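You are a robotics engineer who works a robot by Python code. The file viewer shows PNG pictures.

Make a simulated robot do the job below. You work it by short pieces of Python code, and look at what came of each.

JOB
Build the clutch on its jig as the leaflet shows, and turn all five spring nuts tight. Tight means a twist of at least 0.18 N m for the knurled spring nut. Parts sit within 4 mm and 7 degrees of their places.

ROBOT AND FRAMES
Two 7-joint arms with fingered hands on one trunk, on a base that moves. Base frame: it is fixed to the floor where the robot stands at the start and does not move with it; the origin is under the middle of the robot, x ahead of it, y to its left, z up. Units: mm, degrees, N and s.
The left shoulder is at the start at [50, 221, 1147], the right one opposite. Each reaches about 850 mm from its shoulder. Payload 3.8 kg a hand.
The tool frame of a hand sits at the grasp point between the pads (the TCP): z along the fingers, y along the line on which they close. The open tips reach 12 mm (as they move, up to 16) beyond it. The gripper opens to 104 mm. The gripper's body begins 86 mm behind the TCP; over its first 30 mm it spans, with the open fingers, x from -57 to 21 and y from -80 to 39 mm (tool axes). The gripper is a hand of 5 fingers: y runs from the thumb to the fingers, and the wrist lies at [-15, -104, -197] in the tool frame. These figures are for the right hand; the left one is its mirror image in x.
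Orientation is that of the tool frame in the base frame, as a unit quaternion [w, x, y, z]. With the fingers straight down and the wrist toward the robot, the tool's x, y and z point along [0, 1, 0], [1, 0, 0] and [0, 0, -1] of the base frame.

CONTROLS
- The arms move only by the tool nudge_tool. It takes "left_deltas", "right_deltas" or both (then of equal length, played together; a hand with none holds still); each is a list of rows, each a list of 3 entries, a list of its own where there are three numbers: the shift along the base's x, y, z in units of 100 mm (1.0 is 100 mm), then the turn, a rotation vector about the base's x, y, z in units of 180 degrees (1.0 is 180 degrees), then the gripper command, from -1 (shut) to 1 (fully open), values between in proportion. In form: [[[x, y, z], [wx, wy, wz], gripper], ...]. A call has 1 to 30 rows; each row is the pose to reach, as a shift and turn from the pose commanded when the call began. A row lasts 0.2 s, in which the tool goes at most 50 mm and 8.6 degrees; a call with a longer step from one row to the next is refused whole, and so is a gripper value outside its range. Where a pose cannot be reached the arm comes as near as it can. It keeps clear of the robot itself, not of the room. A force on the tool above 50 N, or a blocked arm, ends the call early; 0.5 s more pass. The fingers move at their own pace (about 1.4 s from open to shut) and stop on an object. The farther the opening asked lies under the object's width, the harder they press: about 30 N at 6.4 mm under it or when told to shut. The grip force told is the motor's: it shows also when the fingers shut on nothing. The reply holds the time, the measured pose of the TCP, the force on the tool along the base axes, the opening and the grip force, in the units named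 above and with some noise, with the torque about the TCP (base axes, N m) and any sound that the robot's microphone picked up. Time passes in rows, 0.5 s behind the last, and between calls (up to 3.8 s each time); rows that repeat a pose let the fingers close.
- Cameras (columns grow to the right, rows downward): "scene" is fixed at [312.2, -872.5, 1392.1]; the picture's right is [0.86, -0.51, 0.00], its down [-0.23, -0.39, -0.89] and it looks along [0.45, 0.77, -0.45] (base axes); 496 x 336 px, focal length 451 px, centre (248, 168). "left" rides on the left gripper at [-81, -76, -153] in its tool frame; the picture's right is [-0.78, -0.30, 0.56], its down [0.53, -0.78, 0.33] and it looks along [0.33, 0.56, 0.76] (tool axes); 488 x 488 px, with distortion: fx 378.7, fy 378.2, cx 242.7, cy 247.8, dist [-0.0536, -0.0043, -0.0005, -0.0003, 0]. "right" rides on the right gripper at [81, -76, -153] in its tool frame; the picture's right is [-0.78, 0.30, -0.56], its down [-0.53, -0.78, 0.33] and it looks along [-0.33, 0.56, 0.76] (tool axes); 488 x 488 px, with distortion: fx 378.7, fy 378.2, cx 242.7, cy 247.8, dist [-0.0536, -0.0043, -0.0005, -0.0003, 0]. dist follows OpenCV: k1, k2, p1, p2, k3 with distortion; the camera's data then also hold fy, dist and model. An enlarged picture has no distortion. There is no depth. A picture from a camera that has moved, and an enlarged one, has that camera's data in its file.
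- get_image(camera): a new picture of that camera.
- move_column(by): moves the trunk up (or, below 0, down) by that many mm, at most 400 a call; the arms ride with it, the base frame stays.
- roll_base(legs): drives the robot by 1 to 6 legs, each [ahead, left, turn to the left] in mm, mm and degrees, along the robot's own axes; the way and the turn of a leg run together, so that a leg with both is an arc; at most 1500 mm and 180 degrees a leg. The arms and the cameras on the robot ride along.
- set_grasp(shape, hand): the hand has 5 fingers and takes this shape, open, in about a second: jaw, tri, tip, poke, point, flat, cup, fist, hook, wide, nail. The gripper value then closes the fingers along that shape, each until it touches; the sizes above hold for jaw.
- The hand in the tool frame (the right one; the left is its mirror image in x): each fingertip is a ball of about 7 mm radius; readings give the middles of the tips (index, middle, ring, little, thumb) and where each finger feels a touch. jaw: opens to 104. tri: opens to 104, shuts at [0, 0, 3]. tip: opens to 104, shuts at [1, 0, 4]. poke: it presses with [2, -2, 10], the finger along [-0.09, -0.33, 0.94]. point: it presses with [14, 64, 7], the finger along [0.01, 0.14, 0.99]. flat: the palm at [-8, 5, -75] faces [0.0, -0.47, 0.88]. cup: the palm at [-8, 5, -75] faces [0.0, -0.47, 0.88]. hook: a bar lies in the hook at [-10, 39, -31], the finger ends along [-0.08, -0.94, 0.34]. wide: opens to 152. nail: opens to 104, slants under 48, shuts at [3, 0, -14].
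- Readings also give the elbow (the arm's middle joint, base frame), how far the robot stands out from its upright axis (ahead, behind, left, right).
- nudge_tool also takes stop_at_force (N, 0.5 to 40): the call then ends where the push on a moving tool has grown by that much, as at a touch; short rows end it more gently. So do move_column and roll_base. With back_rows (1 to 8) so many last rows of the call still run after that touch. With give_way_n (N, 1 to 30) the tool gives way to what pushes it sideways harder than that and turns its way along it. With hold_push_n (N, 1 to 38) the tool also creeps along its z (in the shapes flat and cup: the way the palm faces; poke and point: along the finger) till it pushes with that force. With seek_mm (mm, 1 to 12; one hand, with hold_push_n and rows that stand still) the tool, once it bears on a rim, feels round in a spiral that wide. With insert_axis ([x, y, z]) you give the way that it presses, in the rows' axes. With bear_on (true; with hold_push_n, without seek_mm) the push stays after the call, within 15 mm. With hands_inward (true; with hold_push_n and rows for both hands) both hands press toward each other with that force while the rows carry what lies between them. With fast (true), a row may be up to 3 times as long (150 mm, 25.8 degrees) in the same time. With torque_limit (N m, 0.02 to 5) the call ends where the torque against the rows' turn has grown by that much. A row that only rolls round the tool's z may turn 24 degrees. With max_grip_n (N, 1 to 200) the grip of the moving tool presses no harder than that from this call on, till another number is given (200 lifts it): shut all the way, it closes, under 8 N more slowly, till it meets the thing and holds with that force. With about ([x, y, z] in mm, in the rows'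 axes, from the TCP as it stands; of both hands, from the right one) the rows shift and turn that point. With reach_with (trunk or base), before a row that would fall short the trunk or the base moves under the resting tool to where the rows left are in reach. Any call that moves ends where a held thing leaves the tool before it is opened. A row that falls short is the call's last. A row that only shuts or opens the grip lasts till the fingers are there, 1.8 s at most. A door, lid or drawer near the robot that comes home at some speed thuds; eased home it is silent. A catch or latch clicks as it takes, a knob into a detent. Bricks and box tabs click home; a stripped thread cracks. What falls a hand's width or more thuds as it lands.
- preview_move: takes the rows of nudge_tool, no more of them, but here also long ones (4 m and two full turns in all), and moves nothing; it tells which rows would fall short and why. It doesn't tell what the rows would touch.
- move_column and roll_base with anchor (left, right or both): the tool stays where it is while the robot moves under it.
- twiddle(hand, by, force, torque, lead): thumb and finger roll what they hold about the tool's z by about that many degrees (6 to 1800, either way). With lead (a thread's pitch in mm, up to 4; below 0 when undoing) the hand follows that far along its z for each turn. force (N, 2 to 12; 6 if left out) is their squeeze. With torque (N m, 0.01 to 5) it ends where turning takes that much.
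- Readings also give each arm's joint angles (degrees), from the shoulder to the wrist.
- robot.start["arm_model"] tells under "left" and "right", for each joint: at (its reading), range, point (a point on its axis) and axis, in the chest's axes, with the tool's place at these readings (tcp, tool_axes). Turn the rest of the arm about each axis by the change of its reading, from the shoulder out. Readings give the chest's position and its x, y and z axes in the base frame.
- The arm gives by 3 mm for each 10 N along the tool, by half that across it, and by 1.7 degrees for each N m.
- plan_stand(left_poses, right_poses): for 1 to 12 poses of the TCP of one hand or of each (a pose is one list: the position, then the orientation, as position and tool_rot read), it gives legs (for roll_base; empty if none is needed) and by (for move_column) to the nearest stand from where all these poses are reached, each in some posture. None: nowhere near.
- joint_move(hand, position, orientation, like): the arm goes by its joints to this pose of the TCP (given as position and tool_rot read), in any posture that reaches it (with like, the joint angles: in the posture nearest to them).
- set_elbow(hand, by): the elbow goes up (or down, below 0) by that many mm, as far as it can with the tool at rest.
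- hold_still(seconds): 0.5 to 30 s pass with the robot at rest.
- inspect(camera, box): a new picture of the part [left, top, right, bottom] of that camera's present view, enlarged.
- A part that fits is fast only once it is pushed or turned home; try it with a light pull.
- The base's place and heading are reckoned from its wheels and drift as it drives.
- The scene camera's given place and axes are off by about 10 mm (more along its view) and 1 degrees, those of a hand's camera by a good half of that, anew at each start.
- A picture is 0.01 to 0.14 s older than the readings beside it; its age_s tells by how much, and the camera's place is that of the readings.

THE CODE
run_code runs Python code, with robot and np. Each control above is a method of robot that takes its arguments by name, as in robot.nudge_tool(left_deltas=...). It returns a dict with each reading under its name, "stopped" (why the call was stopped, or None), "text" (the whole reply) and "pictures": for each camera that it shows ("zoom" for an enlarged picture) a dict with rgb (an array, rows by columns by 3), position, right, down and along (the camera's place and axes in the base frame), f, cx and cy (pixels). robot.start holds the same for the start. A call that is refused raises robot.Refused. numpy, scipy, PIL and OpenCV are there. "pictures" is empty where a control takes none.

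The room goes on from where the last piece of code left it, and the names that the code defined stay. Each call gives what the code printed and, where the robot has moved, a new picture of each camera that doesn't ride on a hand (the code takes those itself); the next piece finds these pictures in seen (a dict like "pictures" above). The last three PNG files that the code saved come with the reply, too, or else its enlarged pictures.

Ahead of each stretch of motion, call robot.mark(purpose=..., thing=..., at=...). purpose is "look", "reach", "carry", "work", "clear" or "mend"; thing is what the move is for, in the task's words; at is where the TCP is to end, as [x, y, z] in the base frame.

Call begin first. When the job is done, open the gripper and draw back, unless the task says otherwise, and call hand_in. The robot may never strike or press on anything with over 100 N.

Request:
begin()

```text
The code runs in /workdir/runs/start0.
clock: 0.0
left_position: [564.8, 12.4, 1193.5]
left_tool_rot: [-0.001, 0.707, 0.707, 0.0]
left_force: [-0.8, 0.3, 0.7]
left_moment: [0.0, 0.02, 0.01]
left_width: 103.7
left_grasp_force: 0.1
left_shape: jaw
left_fingertips: [[-6.5, 58.1, 2.0], [11.6, 59.7, 4.0], [27.6, 60.2, -0.6], [42.9, 57.0, -18.9], [0.0, -58.5, 2.3]]
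left_joint angles: [95.7, 5.0, -41.1, 79.5, 37.3, -115.0, 43.8]
left_elbow: [344.0, 225.6, 1155.9]
right_position: [432.3, -365.3, 1079.1]
right_tool_rot: [0.0, 0.707, 0.707, -0.001]
right_force: [0.4, -0.2, -0.1]
right_moment: [0.01, 0.01, -0.01]
right_width: 103.8
right_grasp_force: 0.0
right_shape: jaw
right_fingertips: [[6.2, 57.4, 2.6], [-11.2, 58.5, 4.6], [-28.6, 58.4, -0.2], [-43.0, 56.5, -19.5], [0.2, -59.4, 2.7]]
right_joint angles: [9.4, 78.9, 28.3, 124.0, 78.1, -88.6, 28.3]
right_elbow: [77.6, -512.2, 1106.7]
trunk travel left (down, up): [-225.0, 231.0]
robot x, y, heading: [-0.5, 2.2, -0.2]
stands out: [641.0, 316.0, 300.0, 581.0]
chest position: [10.8, 0.1, 1152.4]
chest axes: [[0.99, 0.0, -0.1411], [0.0, 1.0, 0.0001], [0.1411, -0.0001, 0.99]]
at 0 s; pictures: scene
```

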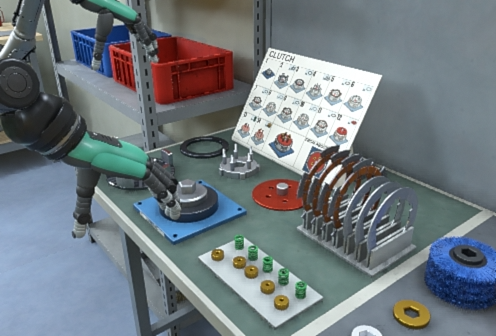

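```python
from PIL import Image
import json
def sv(p,name,scale=1):
    im=Image.fromarray(np.asarray(p['rgb']).astype(np.uint8))
    if scale!=1: im=im.resize((int(im.width*scale),int(im.height*scale)),Image.LANCZOS)
    im.save(name)
print(robot.start.keys())
print(robot.start['arm_model'])
r=robot.inspect(camera='scene',box=[230,40,390,190])
p=r['pictures']['zoom']; print({k:v for k,v in p.items() if k!='rgb'},p['rgb'].shape); sv(p,'leaf.png')
r=robot.get_image(camera='left'); p=r['pictures']['left']; sv(p,'l.png',2); print({k:v for k,v in p.items() if k!='rgb'})
r=robot.get_image(camera='right'); p=r['pictures']['right']; sv(p,'r.png',2); print({k:v for k,v in p.items() if k!='rgb'})
```

```text
dict_keys(['stopped', 'text', 'clock', 'left_position', 'left_tool_rot', 'left_force', 'left_moment', 'left_width', 'left_grasp_force', 'left_shape', 'left_fingertips', 'left_joint angles', 'left_elbow', 'right_position', 'right_tool_rot', 'right_force', 'right_moment', 'right_width', 'right_grasp_force', 'right_shape', 'right_fingertips', 'right_joint angles', 'right_elbow', 'trunk travel left (down, up)', 'robot x, y, heading', 'stands out', 'chest position', 'chest axes', 'pictures', 'arm_model'])
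{'left': {'at': [95.68, 5.0, -41.05, 79.53, 37.29, -114.98, 43.81], 'range': [[-66.0, 170.0], [-23.0, 147.0], [-147.0, 147.0], [2.0, 144.0], [-164.0, 164.0], [-115.0, 115.0], [-172.0, 172.0]], 'point': [[39.7, 152.2, 0.2], [39.7, 221.2, 0.2], [126.5, 228.9, 8.9], [328.6, 227.3, 51.4], [374.6, 167.5, 130.2], [410.9, 27.6, 300.0], [449.8, 27.6, 261.2]], 'axis': [[0.0, -1.0, 0.0001], [-0.0992, 0.0001, 0.9951], [-0.9913, -0.0872, -0.0988], [0.1306, -0.7513, -0.6469], [-0.1626, 0.6274, -0.7615], [-0.4886, -0.7217, -0.4903], [-0.7084, 0.0001, 0.7058]], 'slides': [False, False, False, False, False, False, False], 'tcp': [542.1, 12.6, 119.5], 'tool_axes': [[0.0, 1.0, -0.0002], [0.99, 0.0, 0.141], [0.141, -0.0002, -0.99]]}, 'right': {'at': [9.44, 78.92, 28.29, 124.04, 78.13, -88.6, 28.31], 'range': [[-66.0, 170.0], [-23.0, 147.0], [-147.0, 147.0], [2.0, 144.0], [-164.0, 164.0], [-115.0, 115.0], [-172.0, 172.0]], 'point': [[39.7, -152.0, 0.2], [39.7, -221.0, 0.3], [42.4, -307.0, -16.3], [72.3, -510.3, -37.2], [153.3, -486.1, 31.7], [295.7, -380.3, 166.9], [334.7, -380.4, 128.1]], 'axis': [[0.0, -1.0, 0.0001], [-0.9864, 0.0, -0.1643], [0.0316, -0.9814, -0.1894], [-0.6095, -0.1691, 0.7745], [0.6387, 0.474, 0.6061], [0.3342, -0.8804, 0.3363], [0.7085, -0.0006, -0.7058]], 'slides': [False, False, False, False, False, False, False], 'tcp': [426.9, -365.5, -13.6], 'tool_axes': [[0.0005, 1.0, -0.0004], [0.99, -0.0004, 0.1411], [0.1411, -0.0005, -0.99]]}}
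{'position': array([ 312.2, -872.5, 1392.1]), 'right': array([ 0.8616, -0.5075,  0.    ]), 'down': array([-0.2292, -0.389 , -0.8923]), 'along': array([ 0.4528,  0.7688, -0.4515]), 'f': 1010.4, 'cx': 109.1, 'cy': 286.7, 'age_s': 0.111} (336, 496, 3)
{'position': array([ 489.1,  -68.5, 1346.3]), 'right': array([-0.2959, -0.7765, -0.5564]), 'down': array([-0.7765,  0.5347, -0.3333]), 'along': array([ 0.5563,  0.3334, -0.7612]), 'f': 378.7, 'cx': 242.7, 'cy': 247.8, 'fy': 378.2, 'dist': array([-0.0536, -0.0043, -0.0005, -0.0003,  0.    ]), 'model': 'radial', 'age_s': 0.09}
{'position': array([ 355.3, -284.2, 1231.4]), 'right': array([ 0.2949, -0.7767,  0.5565]), 'down': array([-0.7779, -0.5334, -0.3321]), 'along': array([ 0.5547, -0.3349, -0.7616]), 'f': 378.7, 'cx': 242.7, 'cy': 247.8, 'fy': 378.2, 'dist': array([-0.0536, -0.0043, -0.0005, -0.0003,  0.    ]), 'model': 'radial', 'age_s': 0.086}
at 0 s; pictures: leaf.png, l.png, r.png
```

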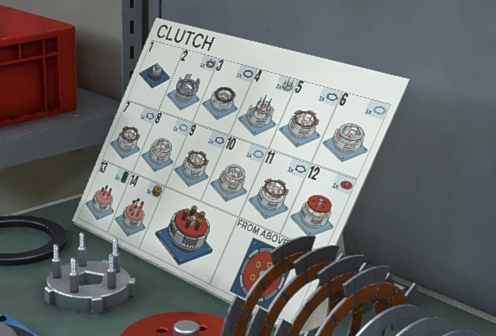

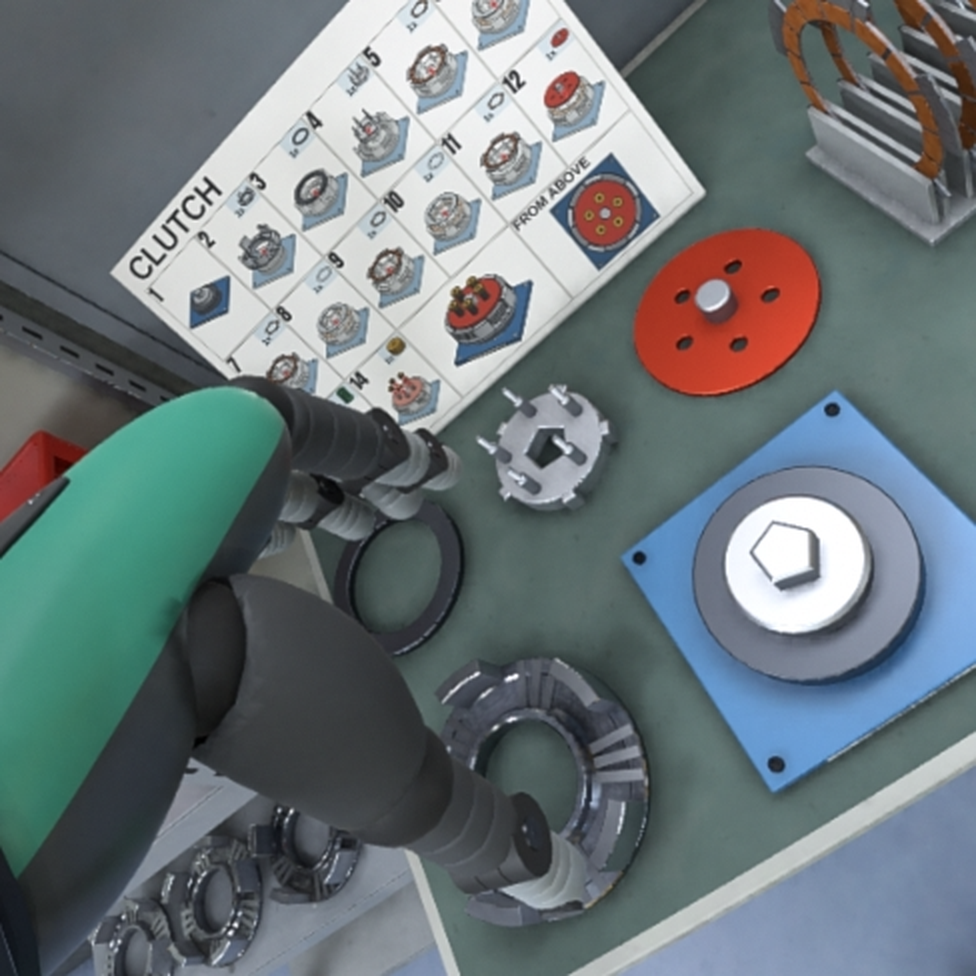

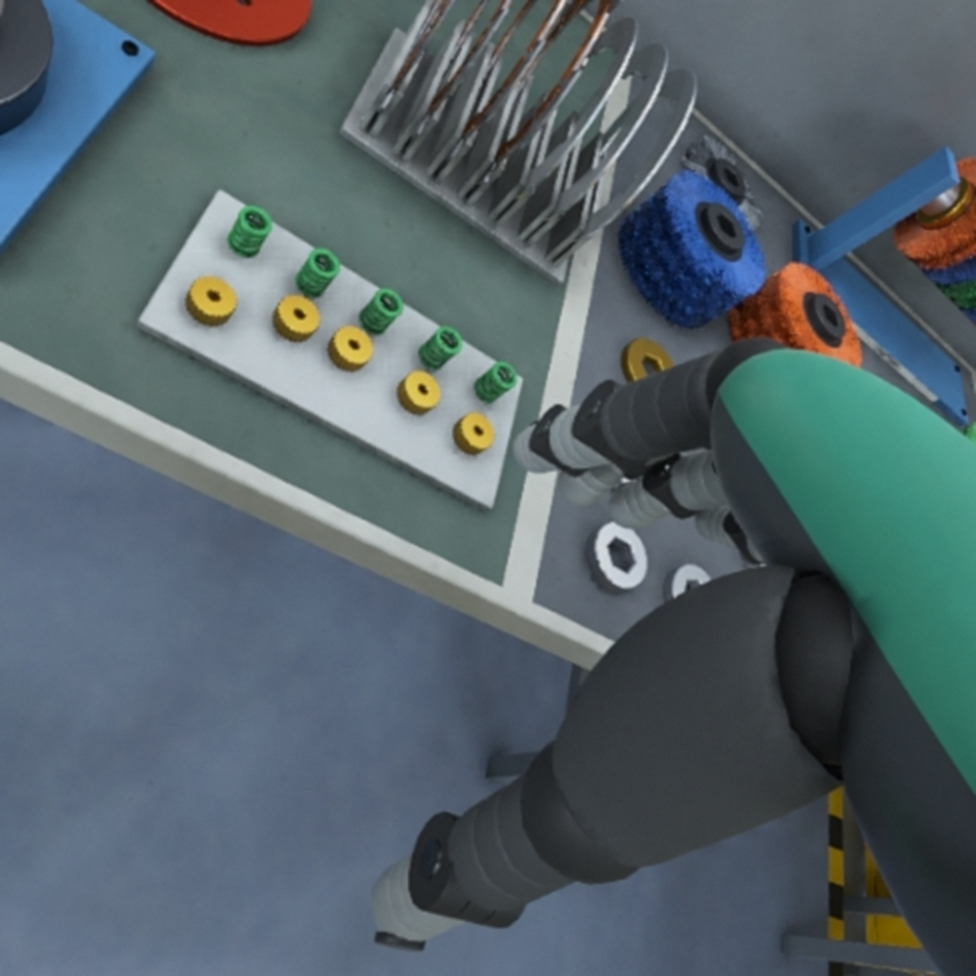

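```python
def zoom(cam,box,name=None,scale=2):
    r=robot.inspect(camera=cam,box=[int(b) for b in box]); p=r['pictures']['zoom']
    if name: sv(p,name,scale)
    return p
zoom('left',[55,70,175,190],'a.png')
zoom('left',[140,0,260,120],'b.png')
zoom('left',[160,110,280,230],'c.png')
```

```text
at 0 s; pictures: a.png, b.png, c.png
```

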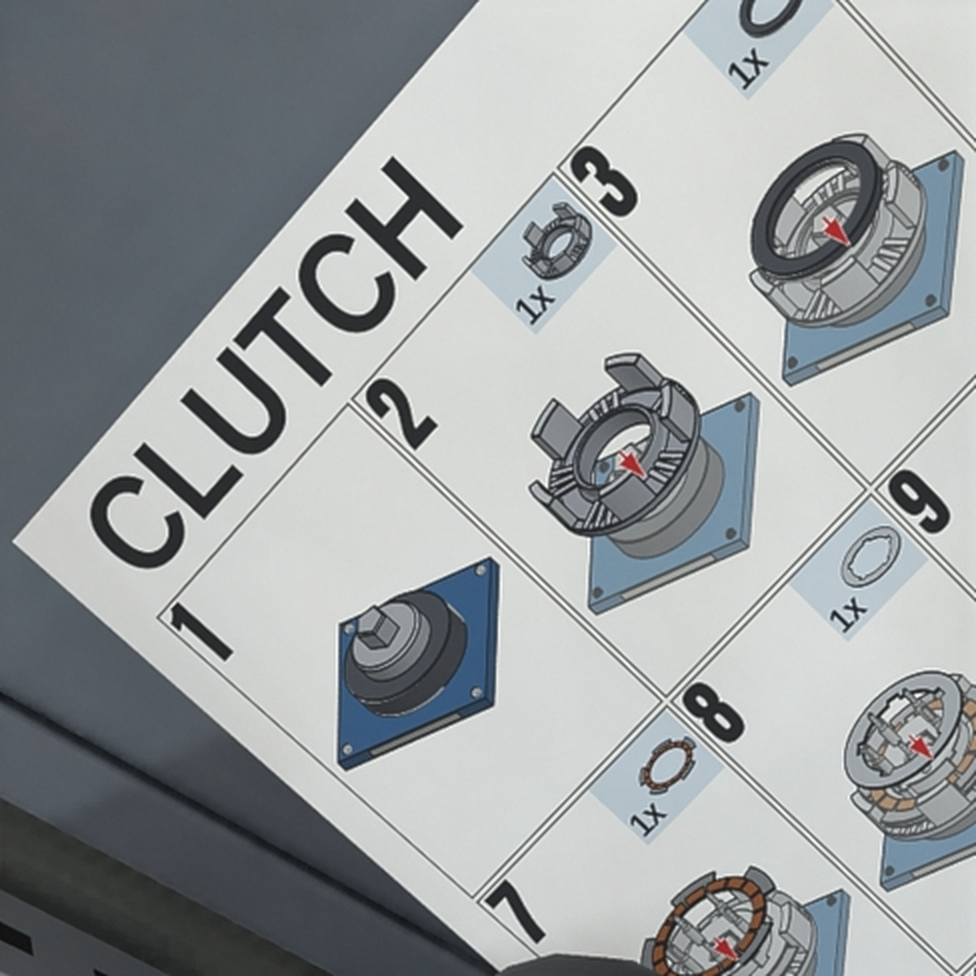

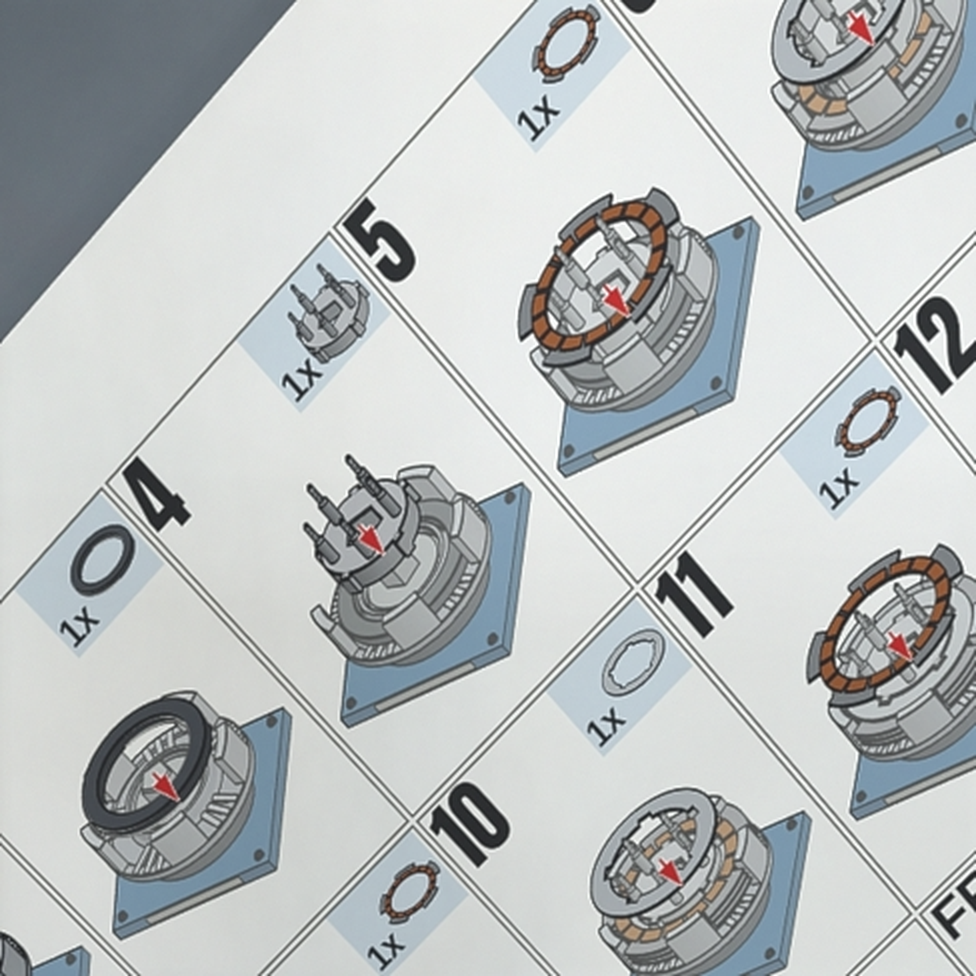

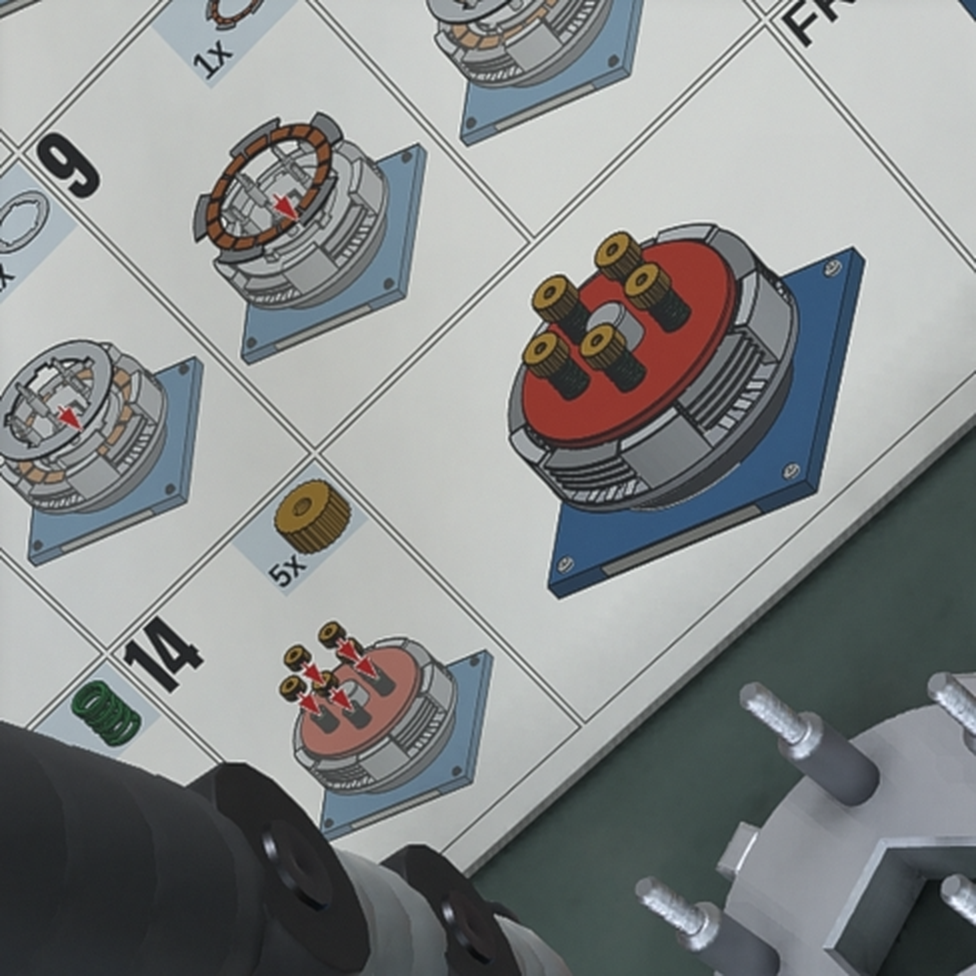

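```python
zoom('left',[230,10,355,135],'a.png')
zoom('scene',[255,45,335,110],'b.png')
zoom('scene',[235,100,315,165],'c.png')
```

```text
at 0 s; pictures: a.png, b.png, c.png
```

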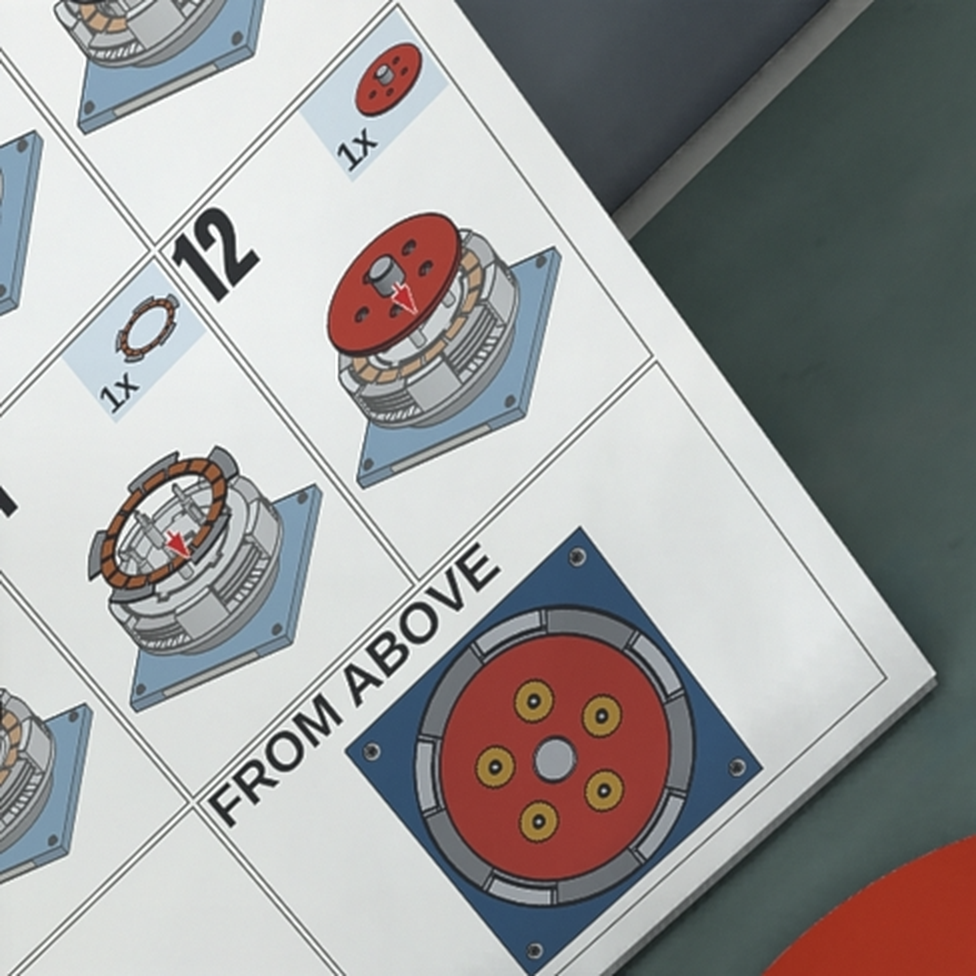

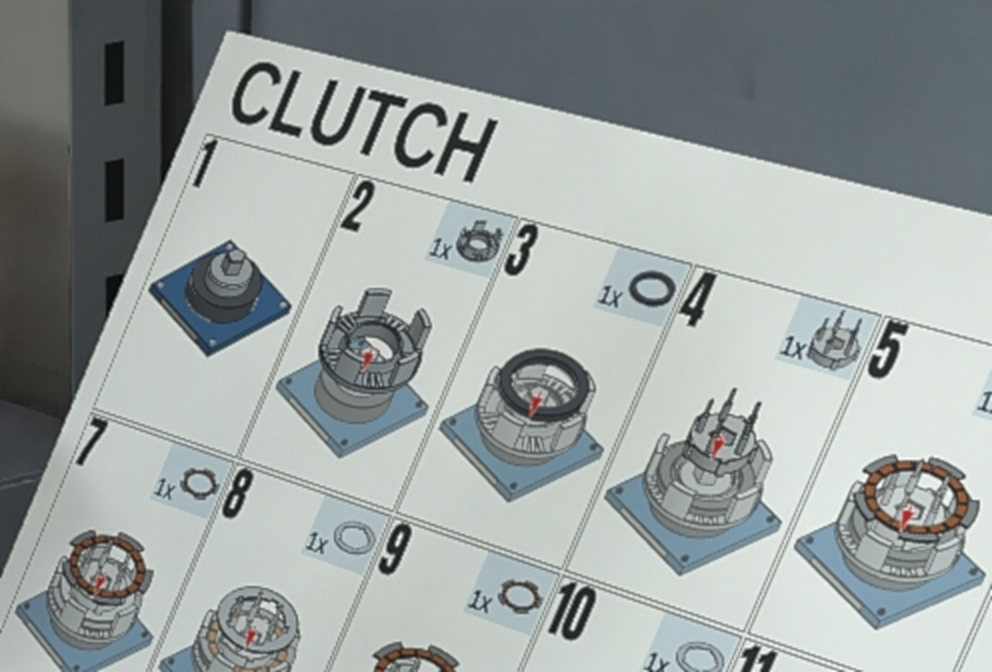

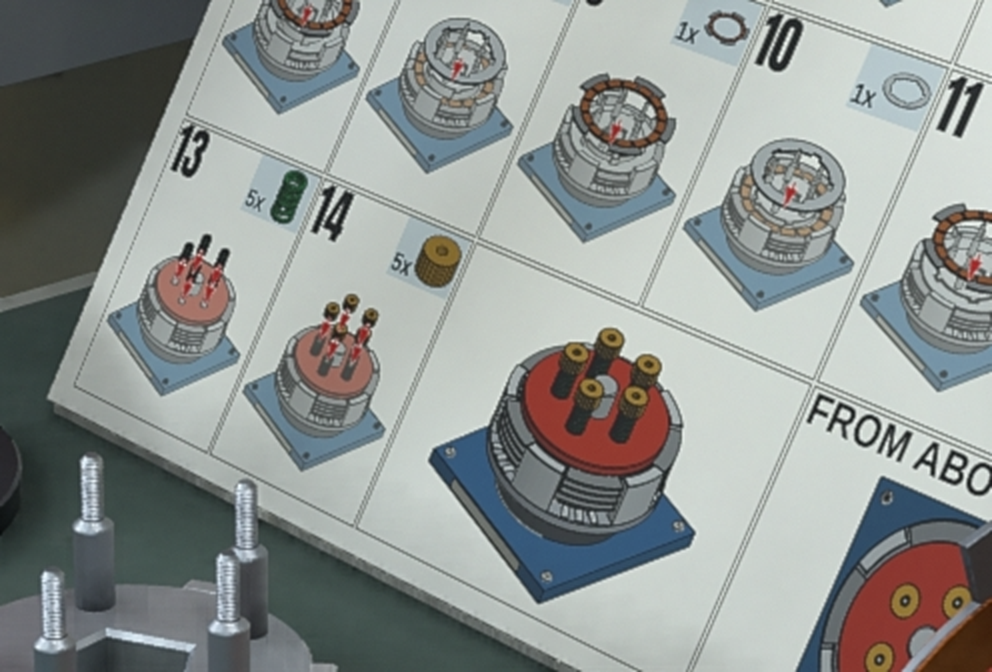

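```python
zoom('scene',[285,135,425,285],'a.png')
zoom('scene',[100,125,260,250],'b.png')
zoom('left',[200,310,340,470],'c.png')
```

```text
at 0 s; pictures: a.png, b.png, c.png
```

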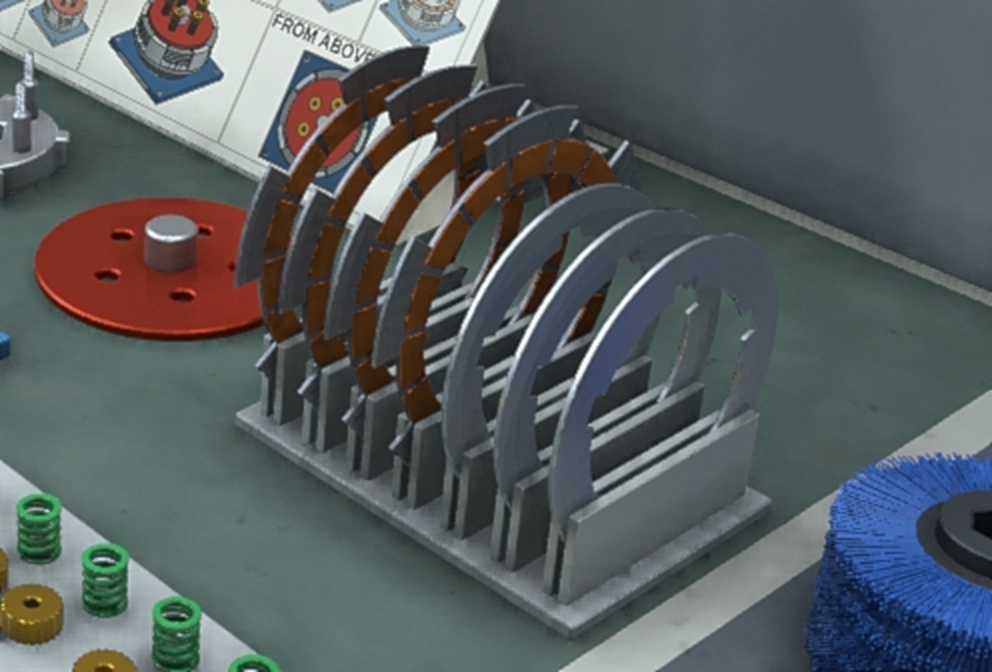

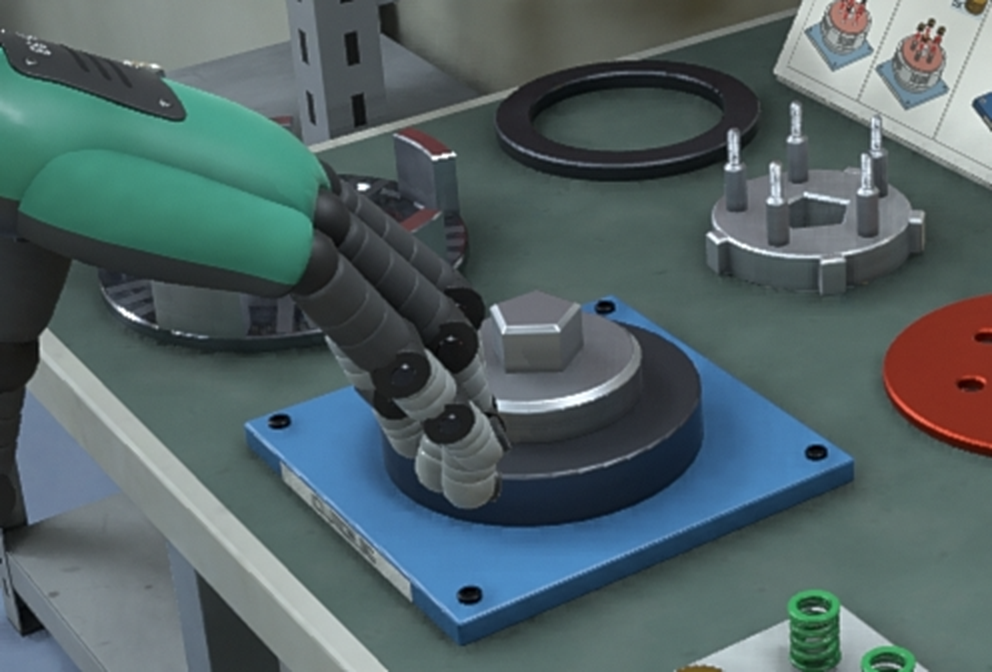

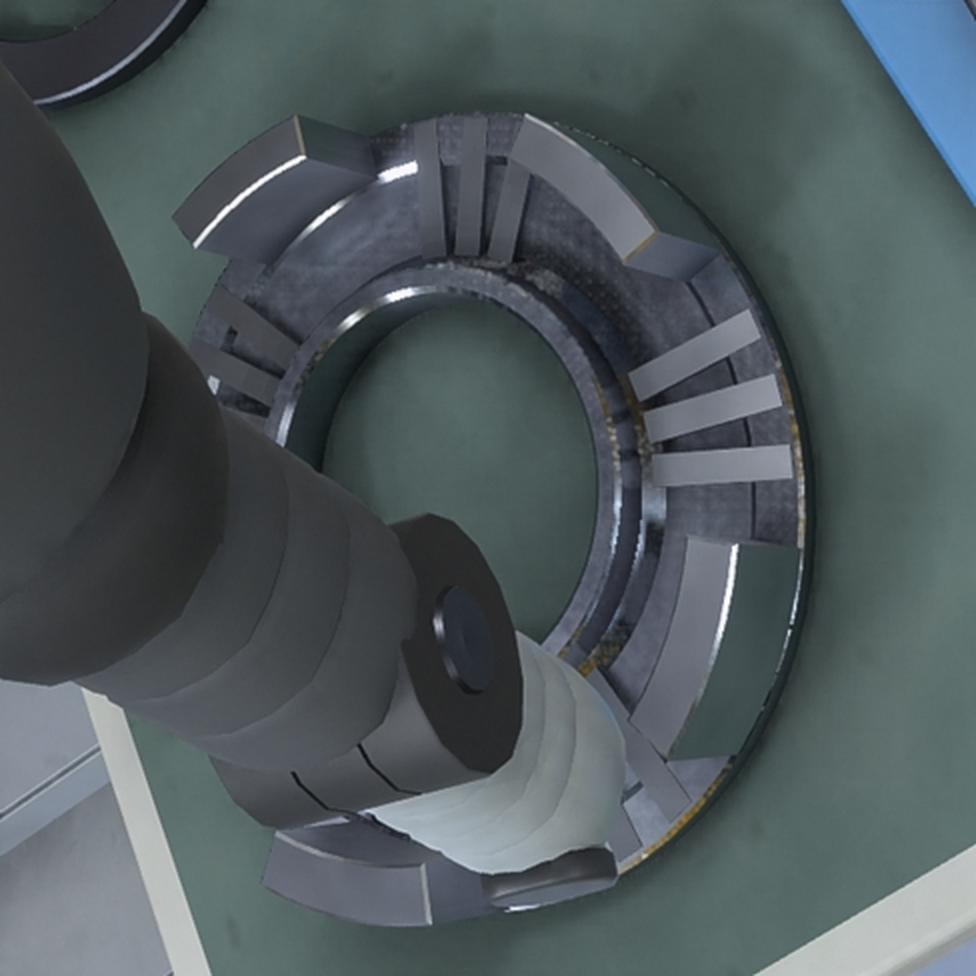

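```python
zoom('left',[300,190,488,400],'a.png')
zoom('left',[230,180,320,270],'b.png')
zoom('right',[165,0,360,150],'c.png')
```

```text
at 0 s; pictures: a.png, b.png, c.png
```

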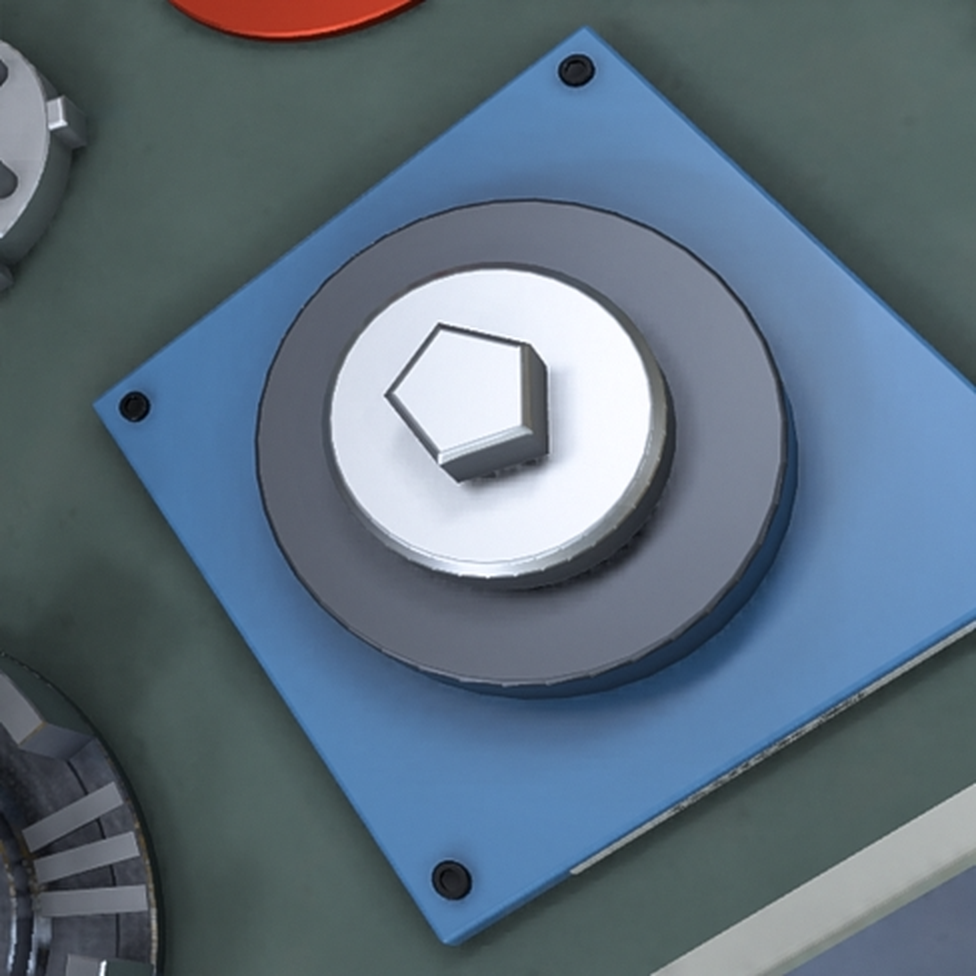

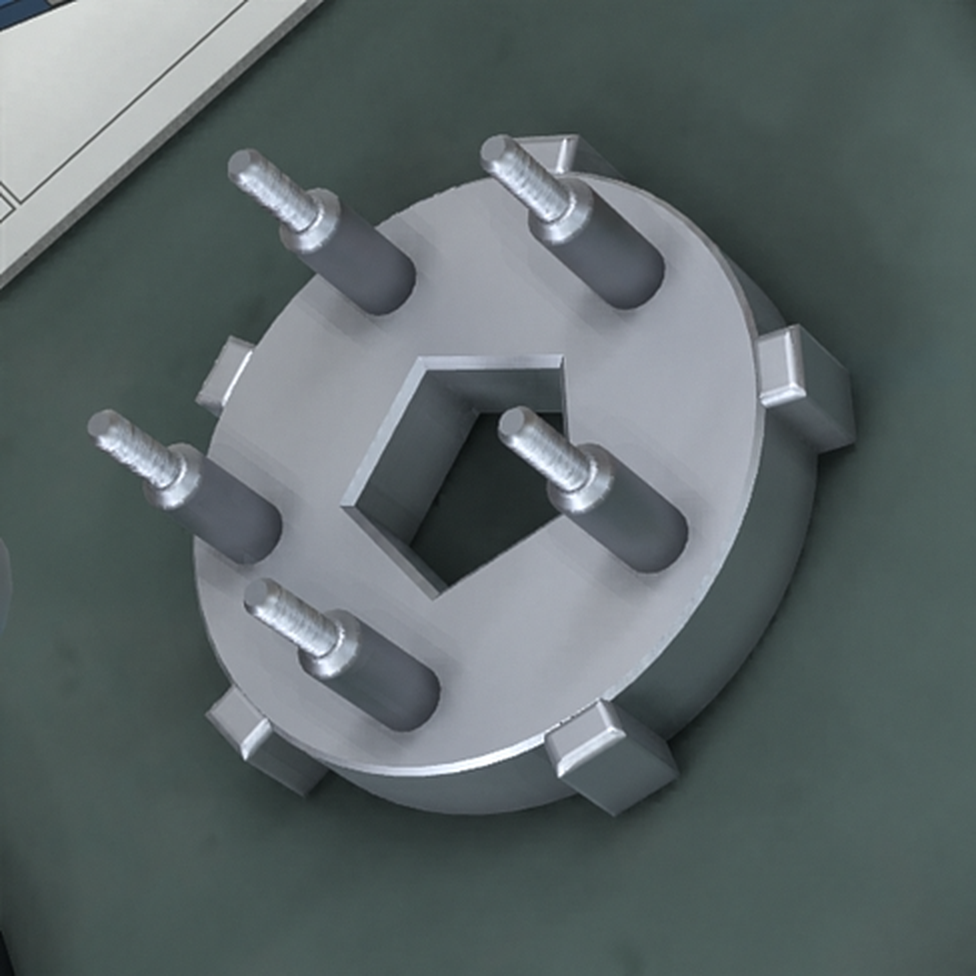

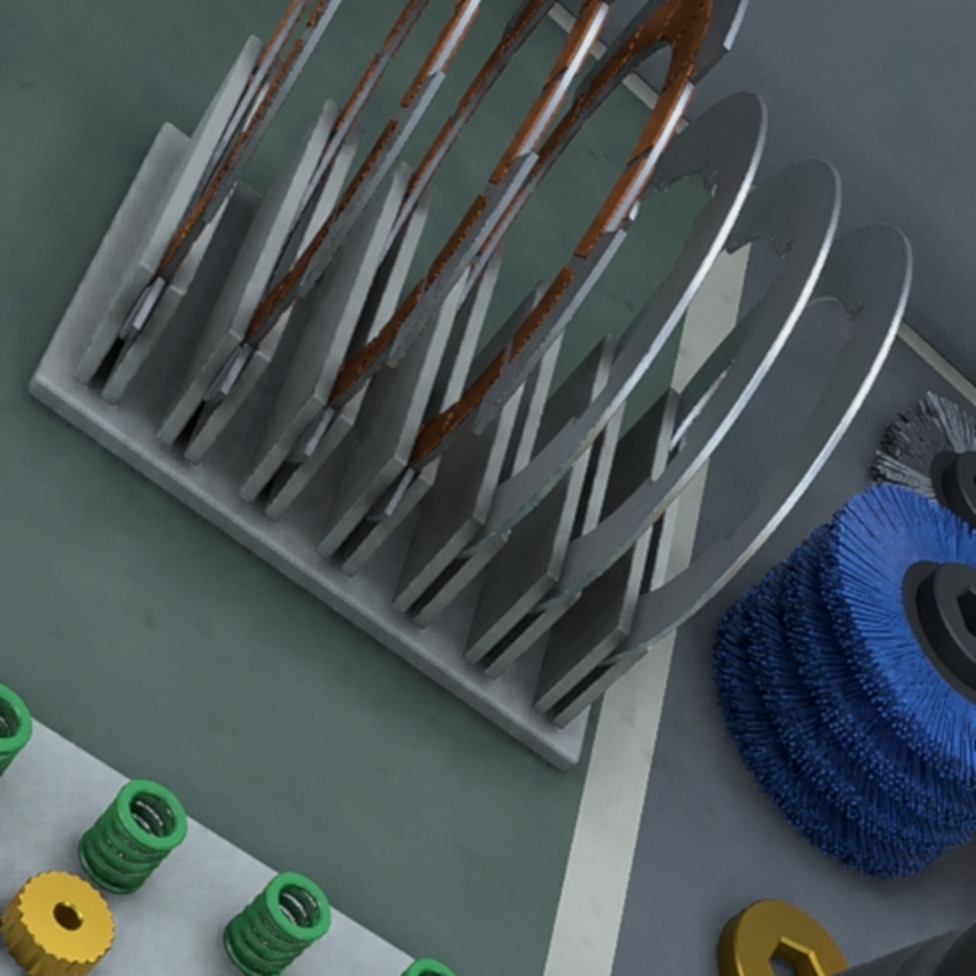

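```python
import time, cv2, pickle
from scipy.spatial.transform import Rotation as Rot
from scipy.optimize import least_squares
np.set_printoptions(precision=2,suppress=True,linewidth=160)
t=time.time()
p=zoom('left',[200,100,322,222]); print(time.time()-t,{k:v for k,v in p.items() if k!='rgb'},p['rgb'].shape)
p=zoom('left',[0,0,488,488]); print({k:v for k,v in p.items() if k!='rgb'},p['rgb'].shape)
p=zoom('scene',[100,100,224,184]); print({k:v for k,v in p.items() if k!='rgb'},p['rgb'].shape)
r=robot.inspect(camera='scene',box=[100,100,224,184]); print(r.keys()); print(r['text'])
r=robot.get_image(camera='left'); print(r.keys()); print(r['text'])
```

```text
0.798133373260498 {'position': array([ 489.1,  -68.5, 1346.3]), 'right': array([-0.3 , -0.78, -0.56]), 'down': array([-0.78,  0.53, -0.33]), 'along': array([ 0.56,  0.33, -0.76]), 'f': 1494.3, 'cx': 170.8, 'cy': 589.9, 'age_s': 0.09} (488, 488, 3)
{'position': array([ 489.1,  -68.5, 1346.3]), 'right': array([-0.3 , -0.78, -0.56]), 'down': array([-0.78,  0.53, -0.33]), 'along': array([ 0.56,  0.33, -0.76]), 'f': 357.7, 'cx': 242.3, 'cy': 247.6, 'age_s': 0.09} (488, 488, 3)
{'position': array([ 312.2, -872.5, 1392.1]), 'right': array([ 0.86, -0.51,  0.  ]), 'down': array([-0.23, -0.39, -0.89]), 'along': array([ 0.45,  0.77, -0.45]), 'f': 1804.3, 'cx': 592.0, 'cy': 272.0, 'age_s': 0.111} (336, 496, 3)
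dict_keys(['stopped', 'text', '4.00 times; it has an f, cx and cy of its own', 'pictures'])
4.00 times; it has an f, cx and cy of its own
dict_keys(['stopped', 'text', 'taken', 'pictures'])
taken
at 0 s; pictures: 018_zoom.png, 019_zoom.png, 020_zoom.png
```

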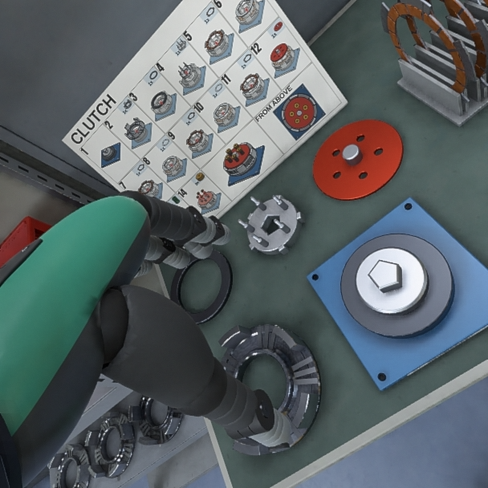

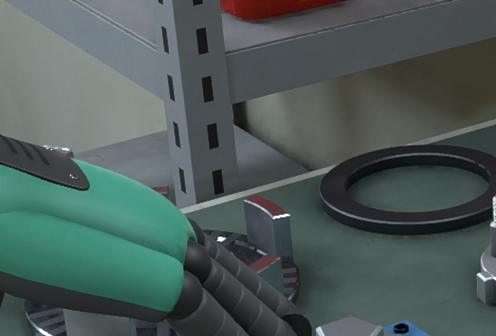

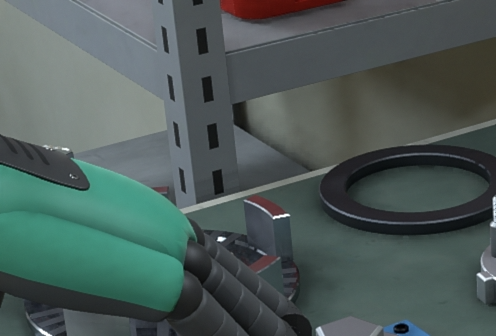

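```python
F0={'scene':451.,'left':378.7,'right':378.7}
class View:
    def __init__(s,img,f,cx,cy,pos,R,cam,state=None):
        s.img=img;s.f=f;s.cx=cx;s.cy=cy;s.pos0=np.array(pos,float);s.R0=np.array(R,float);s.cam=cam;s.state=state
    # R columns: right, down, along
    def pose(s):
        c=CAL.get(s.cam)
        if c is None: return s.pos0,s.R0
        return s.pos0+s.R0@c[:3], s.R0@Rot.from_rotvec(np.radians(c[3:6])).as_matrix()
    def proj(s,P):
        pos,R=s.pose(); q=(np.asarray(P,float)-pos)@R
        return np.stack([s.f*q[...,0]/q[...,2]+s.cx,s.f*q[...,1]/q[...,2]+s.cy],-1)
    def ray(s,uv):
        pos,R=s.pose(); uv=np.asarray(uv,float)
        d=np.stack([(uv[...,0]-s.cx)/s.f,(uv[...,1]-s.cy)/s.f,np.ones(uv.shape[:-1])],-1)@R.T
        return pos,d/np.linalg.norm(d,axis=-1,keepdims=True)
    def onz(s,uv,z):
        o,d=s.ray(uv); t=(z-o[2])/d[...,2]; return o+d*t[...,None]
    def onplane(s,uv,p0,n):
        o,d=s.ray(uv); t=((np.asarray(p0)-o)@n)/(d@n); return o+d*t[...,None]
CAL={}
def orth(M):
    U,_,Vt=np.linalg.svd(M); return U@Vt
def mosaic(cam,box=None,k=4):
    W,H=(496,336) if cam=='scene' else (488,488)
    if box is None: box=[0,0,W,H]
    box=[max(0,box[0]),max(0,box[1]),min(W,box[2]),min(H,box[3])]
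    tw,th=int(W/k),int(H/k)
    def starts(a,b,t,M):
        if b-a<=t:
            s0=int(min(max(0,(a+b)/2-t/2),M-t)); return [s0]
        n=int(np.ceil((b-a-t)/(t*0.86)))+1
        return [int(round(x)) for x in np.linspace(a,b-t,n)]
    tiles=[]
    for y in starts(box[1],box[3],th,H):
        for x in starts(box[0],box[2],tw,W):
            tiles.append(robot.inspect(camera=cam,box=[x,y,x+tw,y+th])['pictures']['zoom'])
    f=F0[cam]*k
    lo=np.min([[(0-t['cx'])/t['f'],(0-t['cy'])/t['f']] for t in tiles],0)
    hi=np.max([[(W-t['cx'])/t['f'],(H-t['cy'])/t['f']] for t in tiles],0)
    cx,cy=-lo*f; w,h=np.ceil((hi-lo)*f).astype(int)
    acc=np.zeros((h,w,3),np.float32); ws=np.zeros((h,w),np.float32)
    yy,xx=np.mgrid[0:H,0:W]; wt=(np.minimum(np.minimum(xx,W-1-xx),np.minimum(yy,H-1-yy))).astype(np.float32)**2+1e-3
    for t in tiles:
        s=f/t['f']
        # pixel centres: continuous coordinate = index+0.5
        M=np.array([[s,0,s*(0.5-t['cx'])+cx-0.5],[0,s,s*(0.5-t['cy'])+cy-0.5]])
        a=cv2.warpAffine(np.asarray(t['rgb']).astype(np.float32),M,(w,h),flags=cv2.INTER_CUBIC,borderMode=cv2.BORDER_REPLICATE)
        b=cv2.warpAffine(wt,M,(w,h),flags=cv2.INTER_LINEAR)
        acc+=a*b[...,None]; ws+=b
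    img=np.clip(acc/np.maximum(ws,1e-6)[...,None],0,255).astype(np.uint8)
    t=tiles[0]
    R=orth(np.stack([t['right'],t['down'],t['along']],1))
    pos=np.mean([t['position'] for t in tiles],0)
    return View(img,f,cx-0.5,cy-0.5,pos,R,cam)
def crop(v,box,name,scale=None,grid=None,pts=None,lines=None,gain=1.0):
    x0,y0,x1,y1=[int(b) for b in box]
    if scale is None: scale=1000/max(x1-x0,y1-y0)
    M=np.array([[scale,0,-x0*scale],[0,scale,-y0*scale]],float)
    im=cv2.warpAffine(v.img,M,(int((x1-x0)*scale),int((y1-y0)*scale)),flags=cv2.INTER_CUBIC)
    if gain!=1: im=np.clip(255*(im/255.)**(1/gain),0,255).astype(np.uint8)
    im=np.ascontiguousarray(im)
    T=lambda uv:(np.asarray(uv)-[x0,y0])*scale
    if lines:
        for L,c in lines:
            q=T(v.proj(L)); cv2.polylines(im,[np.round(q*16).astype(np.int32)],False,c,1,cv2.LINE_AA,4)
    if pts is not None:
        for P in pts:
            q=T(v.proj(P)); cv2.circle(im,tuple(np.round(q*16).astype(int)),40,(255,0,255),1,cv2.LINE_AA,4)
    Image.fromarray(im).save(name)
    return (x0,y0,scale)
def tri(obs):
    A=np.zeros((3,3));b=np.zeros(3)
    for v,uv in obs:
        o,d=v.ray(uv); M=np.eye(3)-np.outer(d,d); A+=M; b+=M@o
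    P=np.linalg.solve(A,b)
    res=[np.linalg.norm(np.cross(P-v.ray(uv)[0],v.ray(uv)[1])) for v,uv in obs]
    return P,np.array(res)
S0=mosaic('scene',[90,100,440,336],k=5)
L0=mosaic('left',[150,0,488,480],k=5)
R0=mosaic('right',[0,0,360,320],k=5)
for n,v in [('S0',S0),('L0',L0),('R0',R0)]:
    print(n,v.img.shape,v.f,v.cx,v.cy); print(crop(v,[0,0,v.img.shape[1],v.img.shape[0]],n+'.png',0.5))
```

```text
S0 (1180, 1750, 3) 2255.0 789.3836231691668 339.5610646488783
(0, 0, 0.5)
L0 (2539, 1783, 3) 1893.5 483.9254276004234 1310.5387011460475
(0, 0, 0.5)
R0 (1687, 1894, 3) 1893.5 1280.6906854130052 1308.2002343292324
(0, 0, 0.5)
at 0 s; pictures: S0.png, L0.png, R0.png
```

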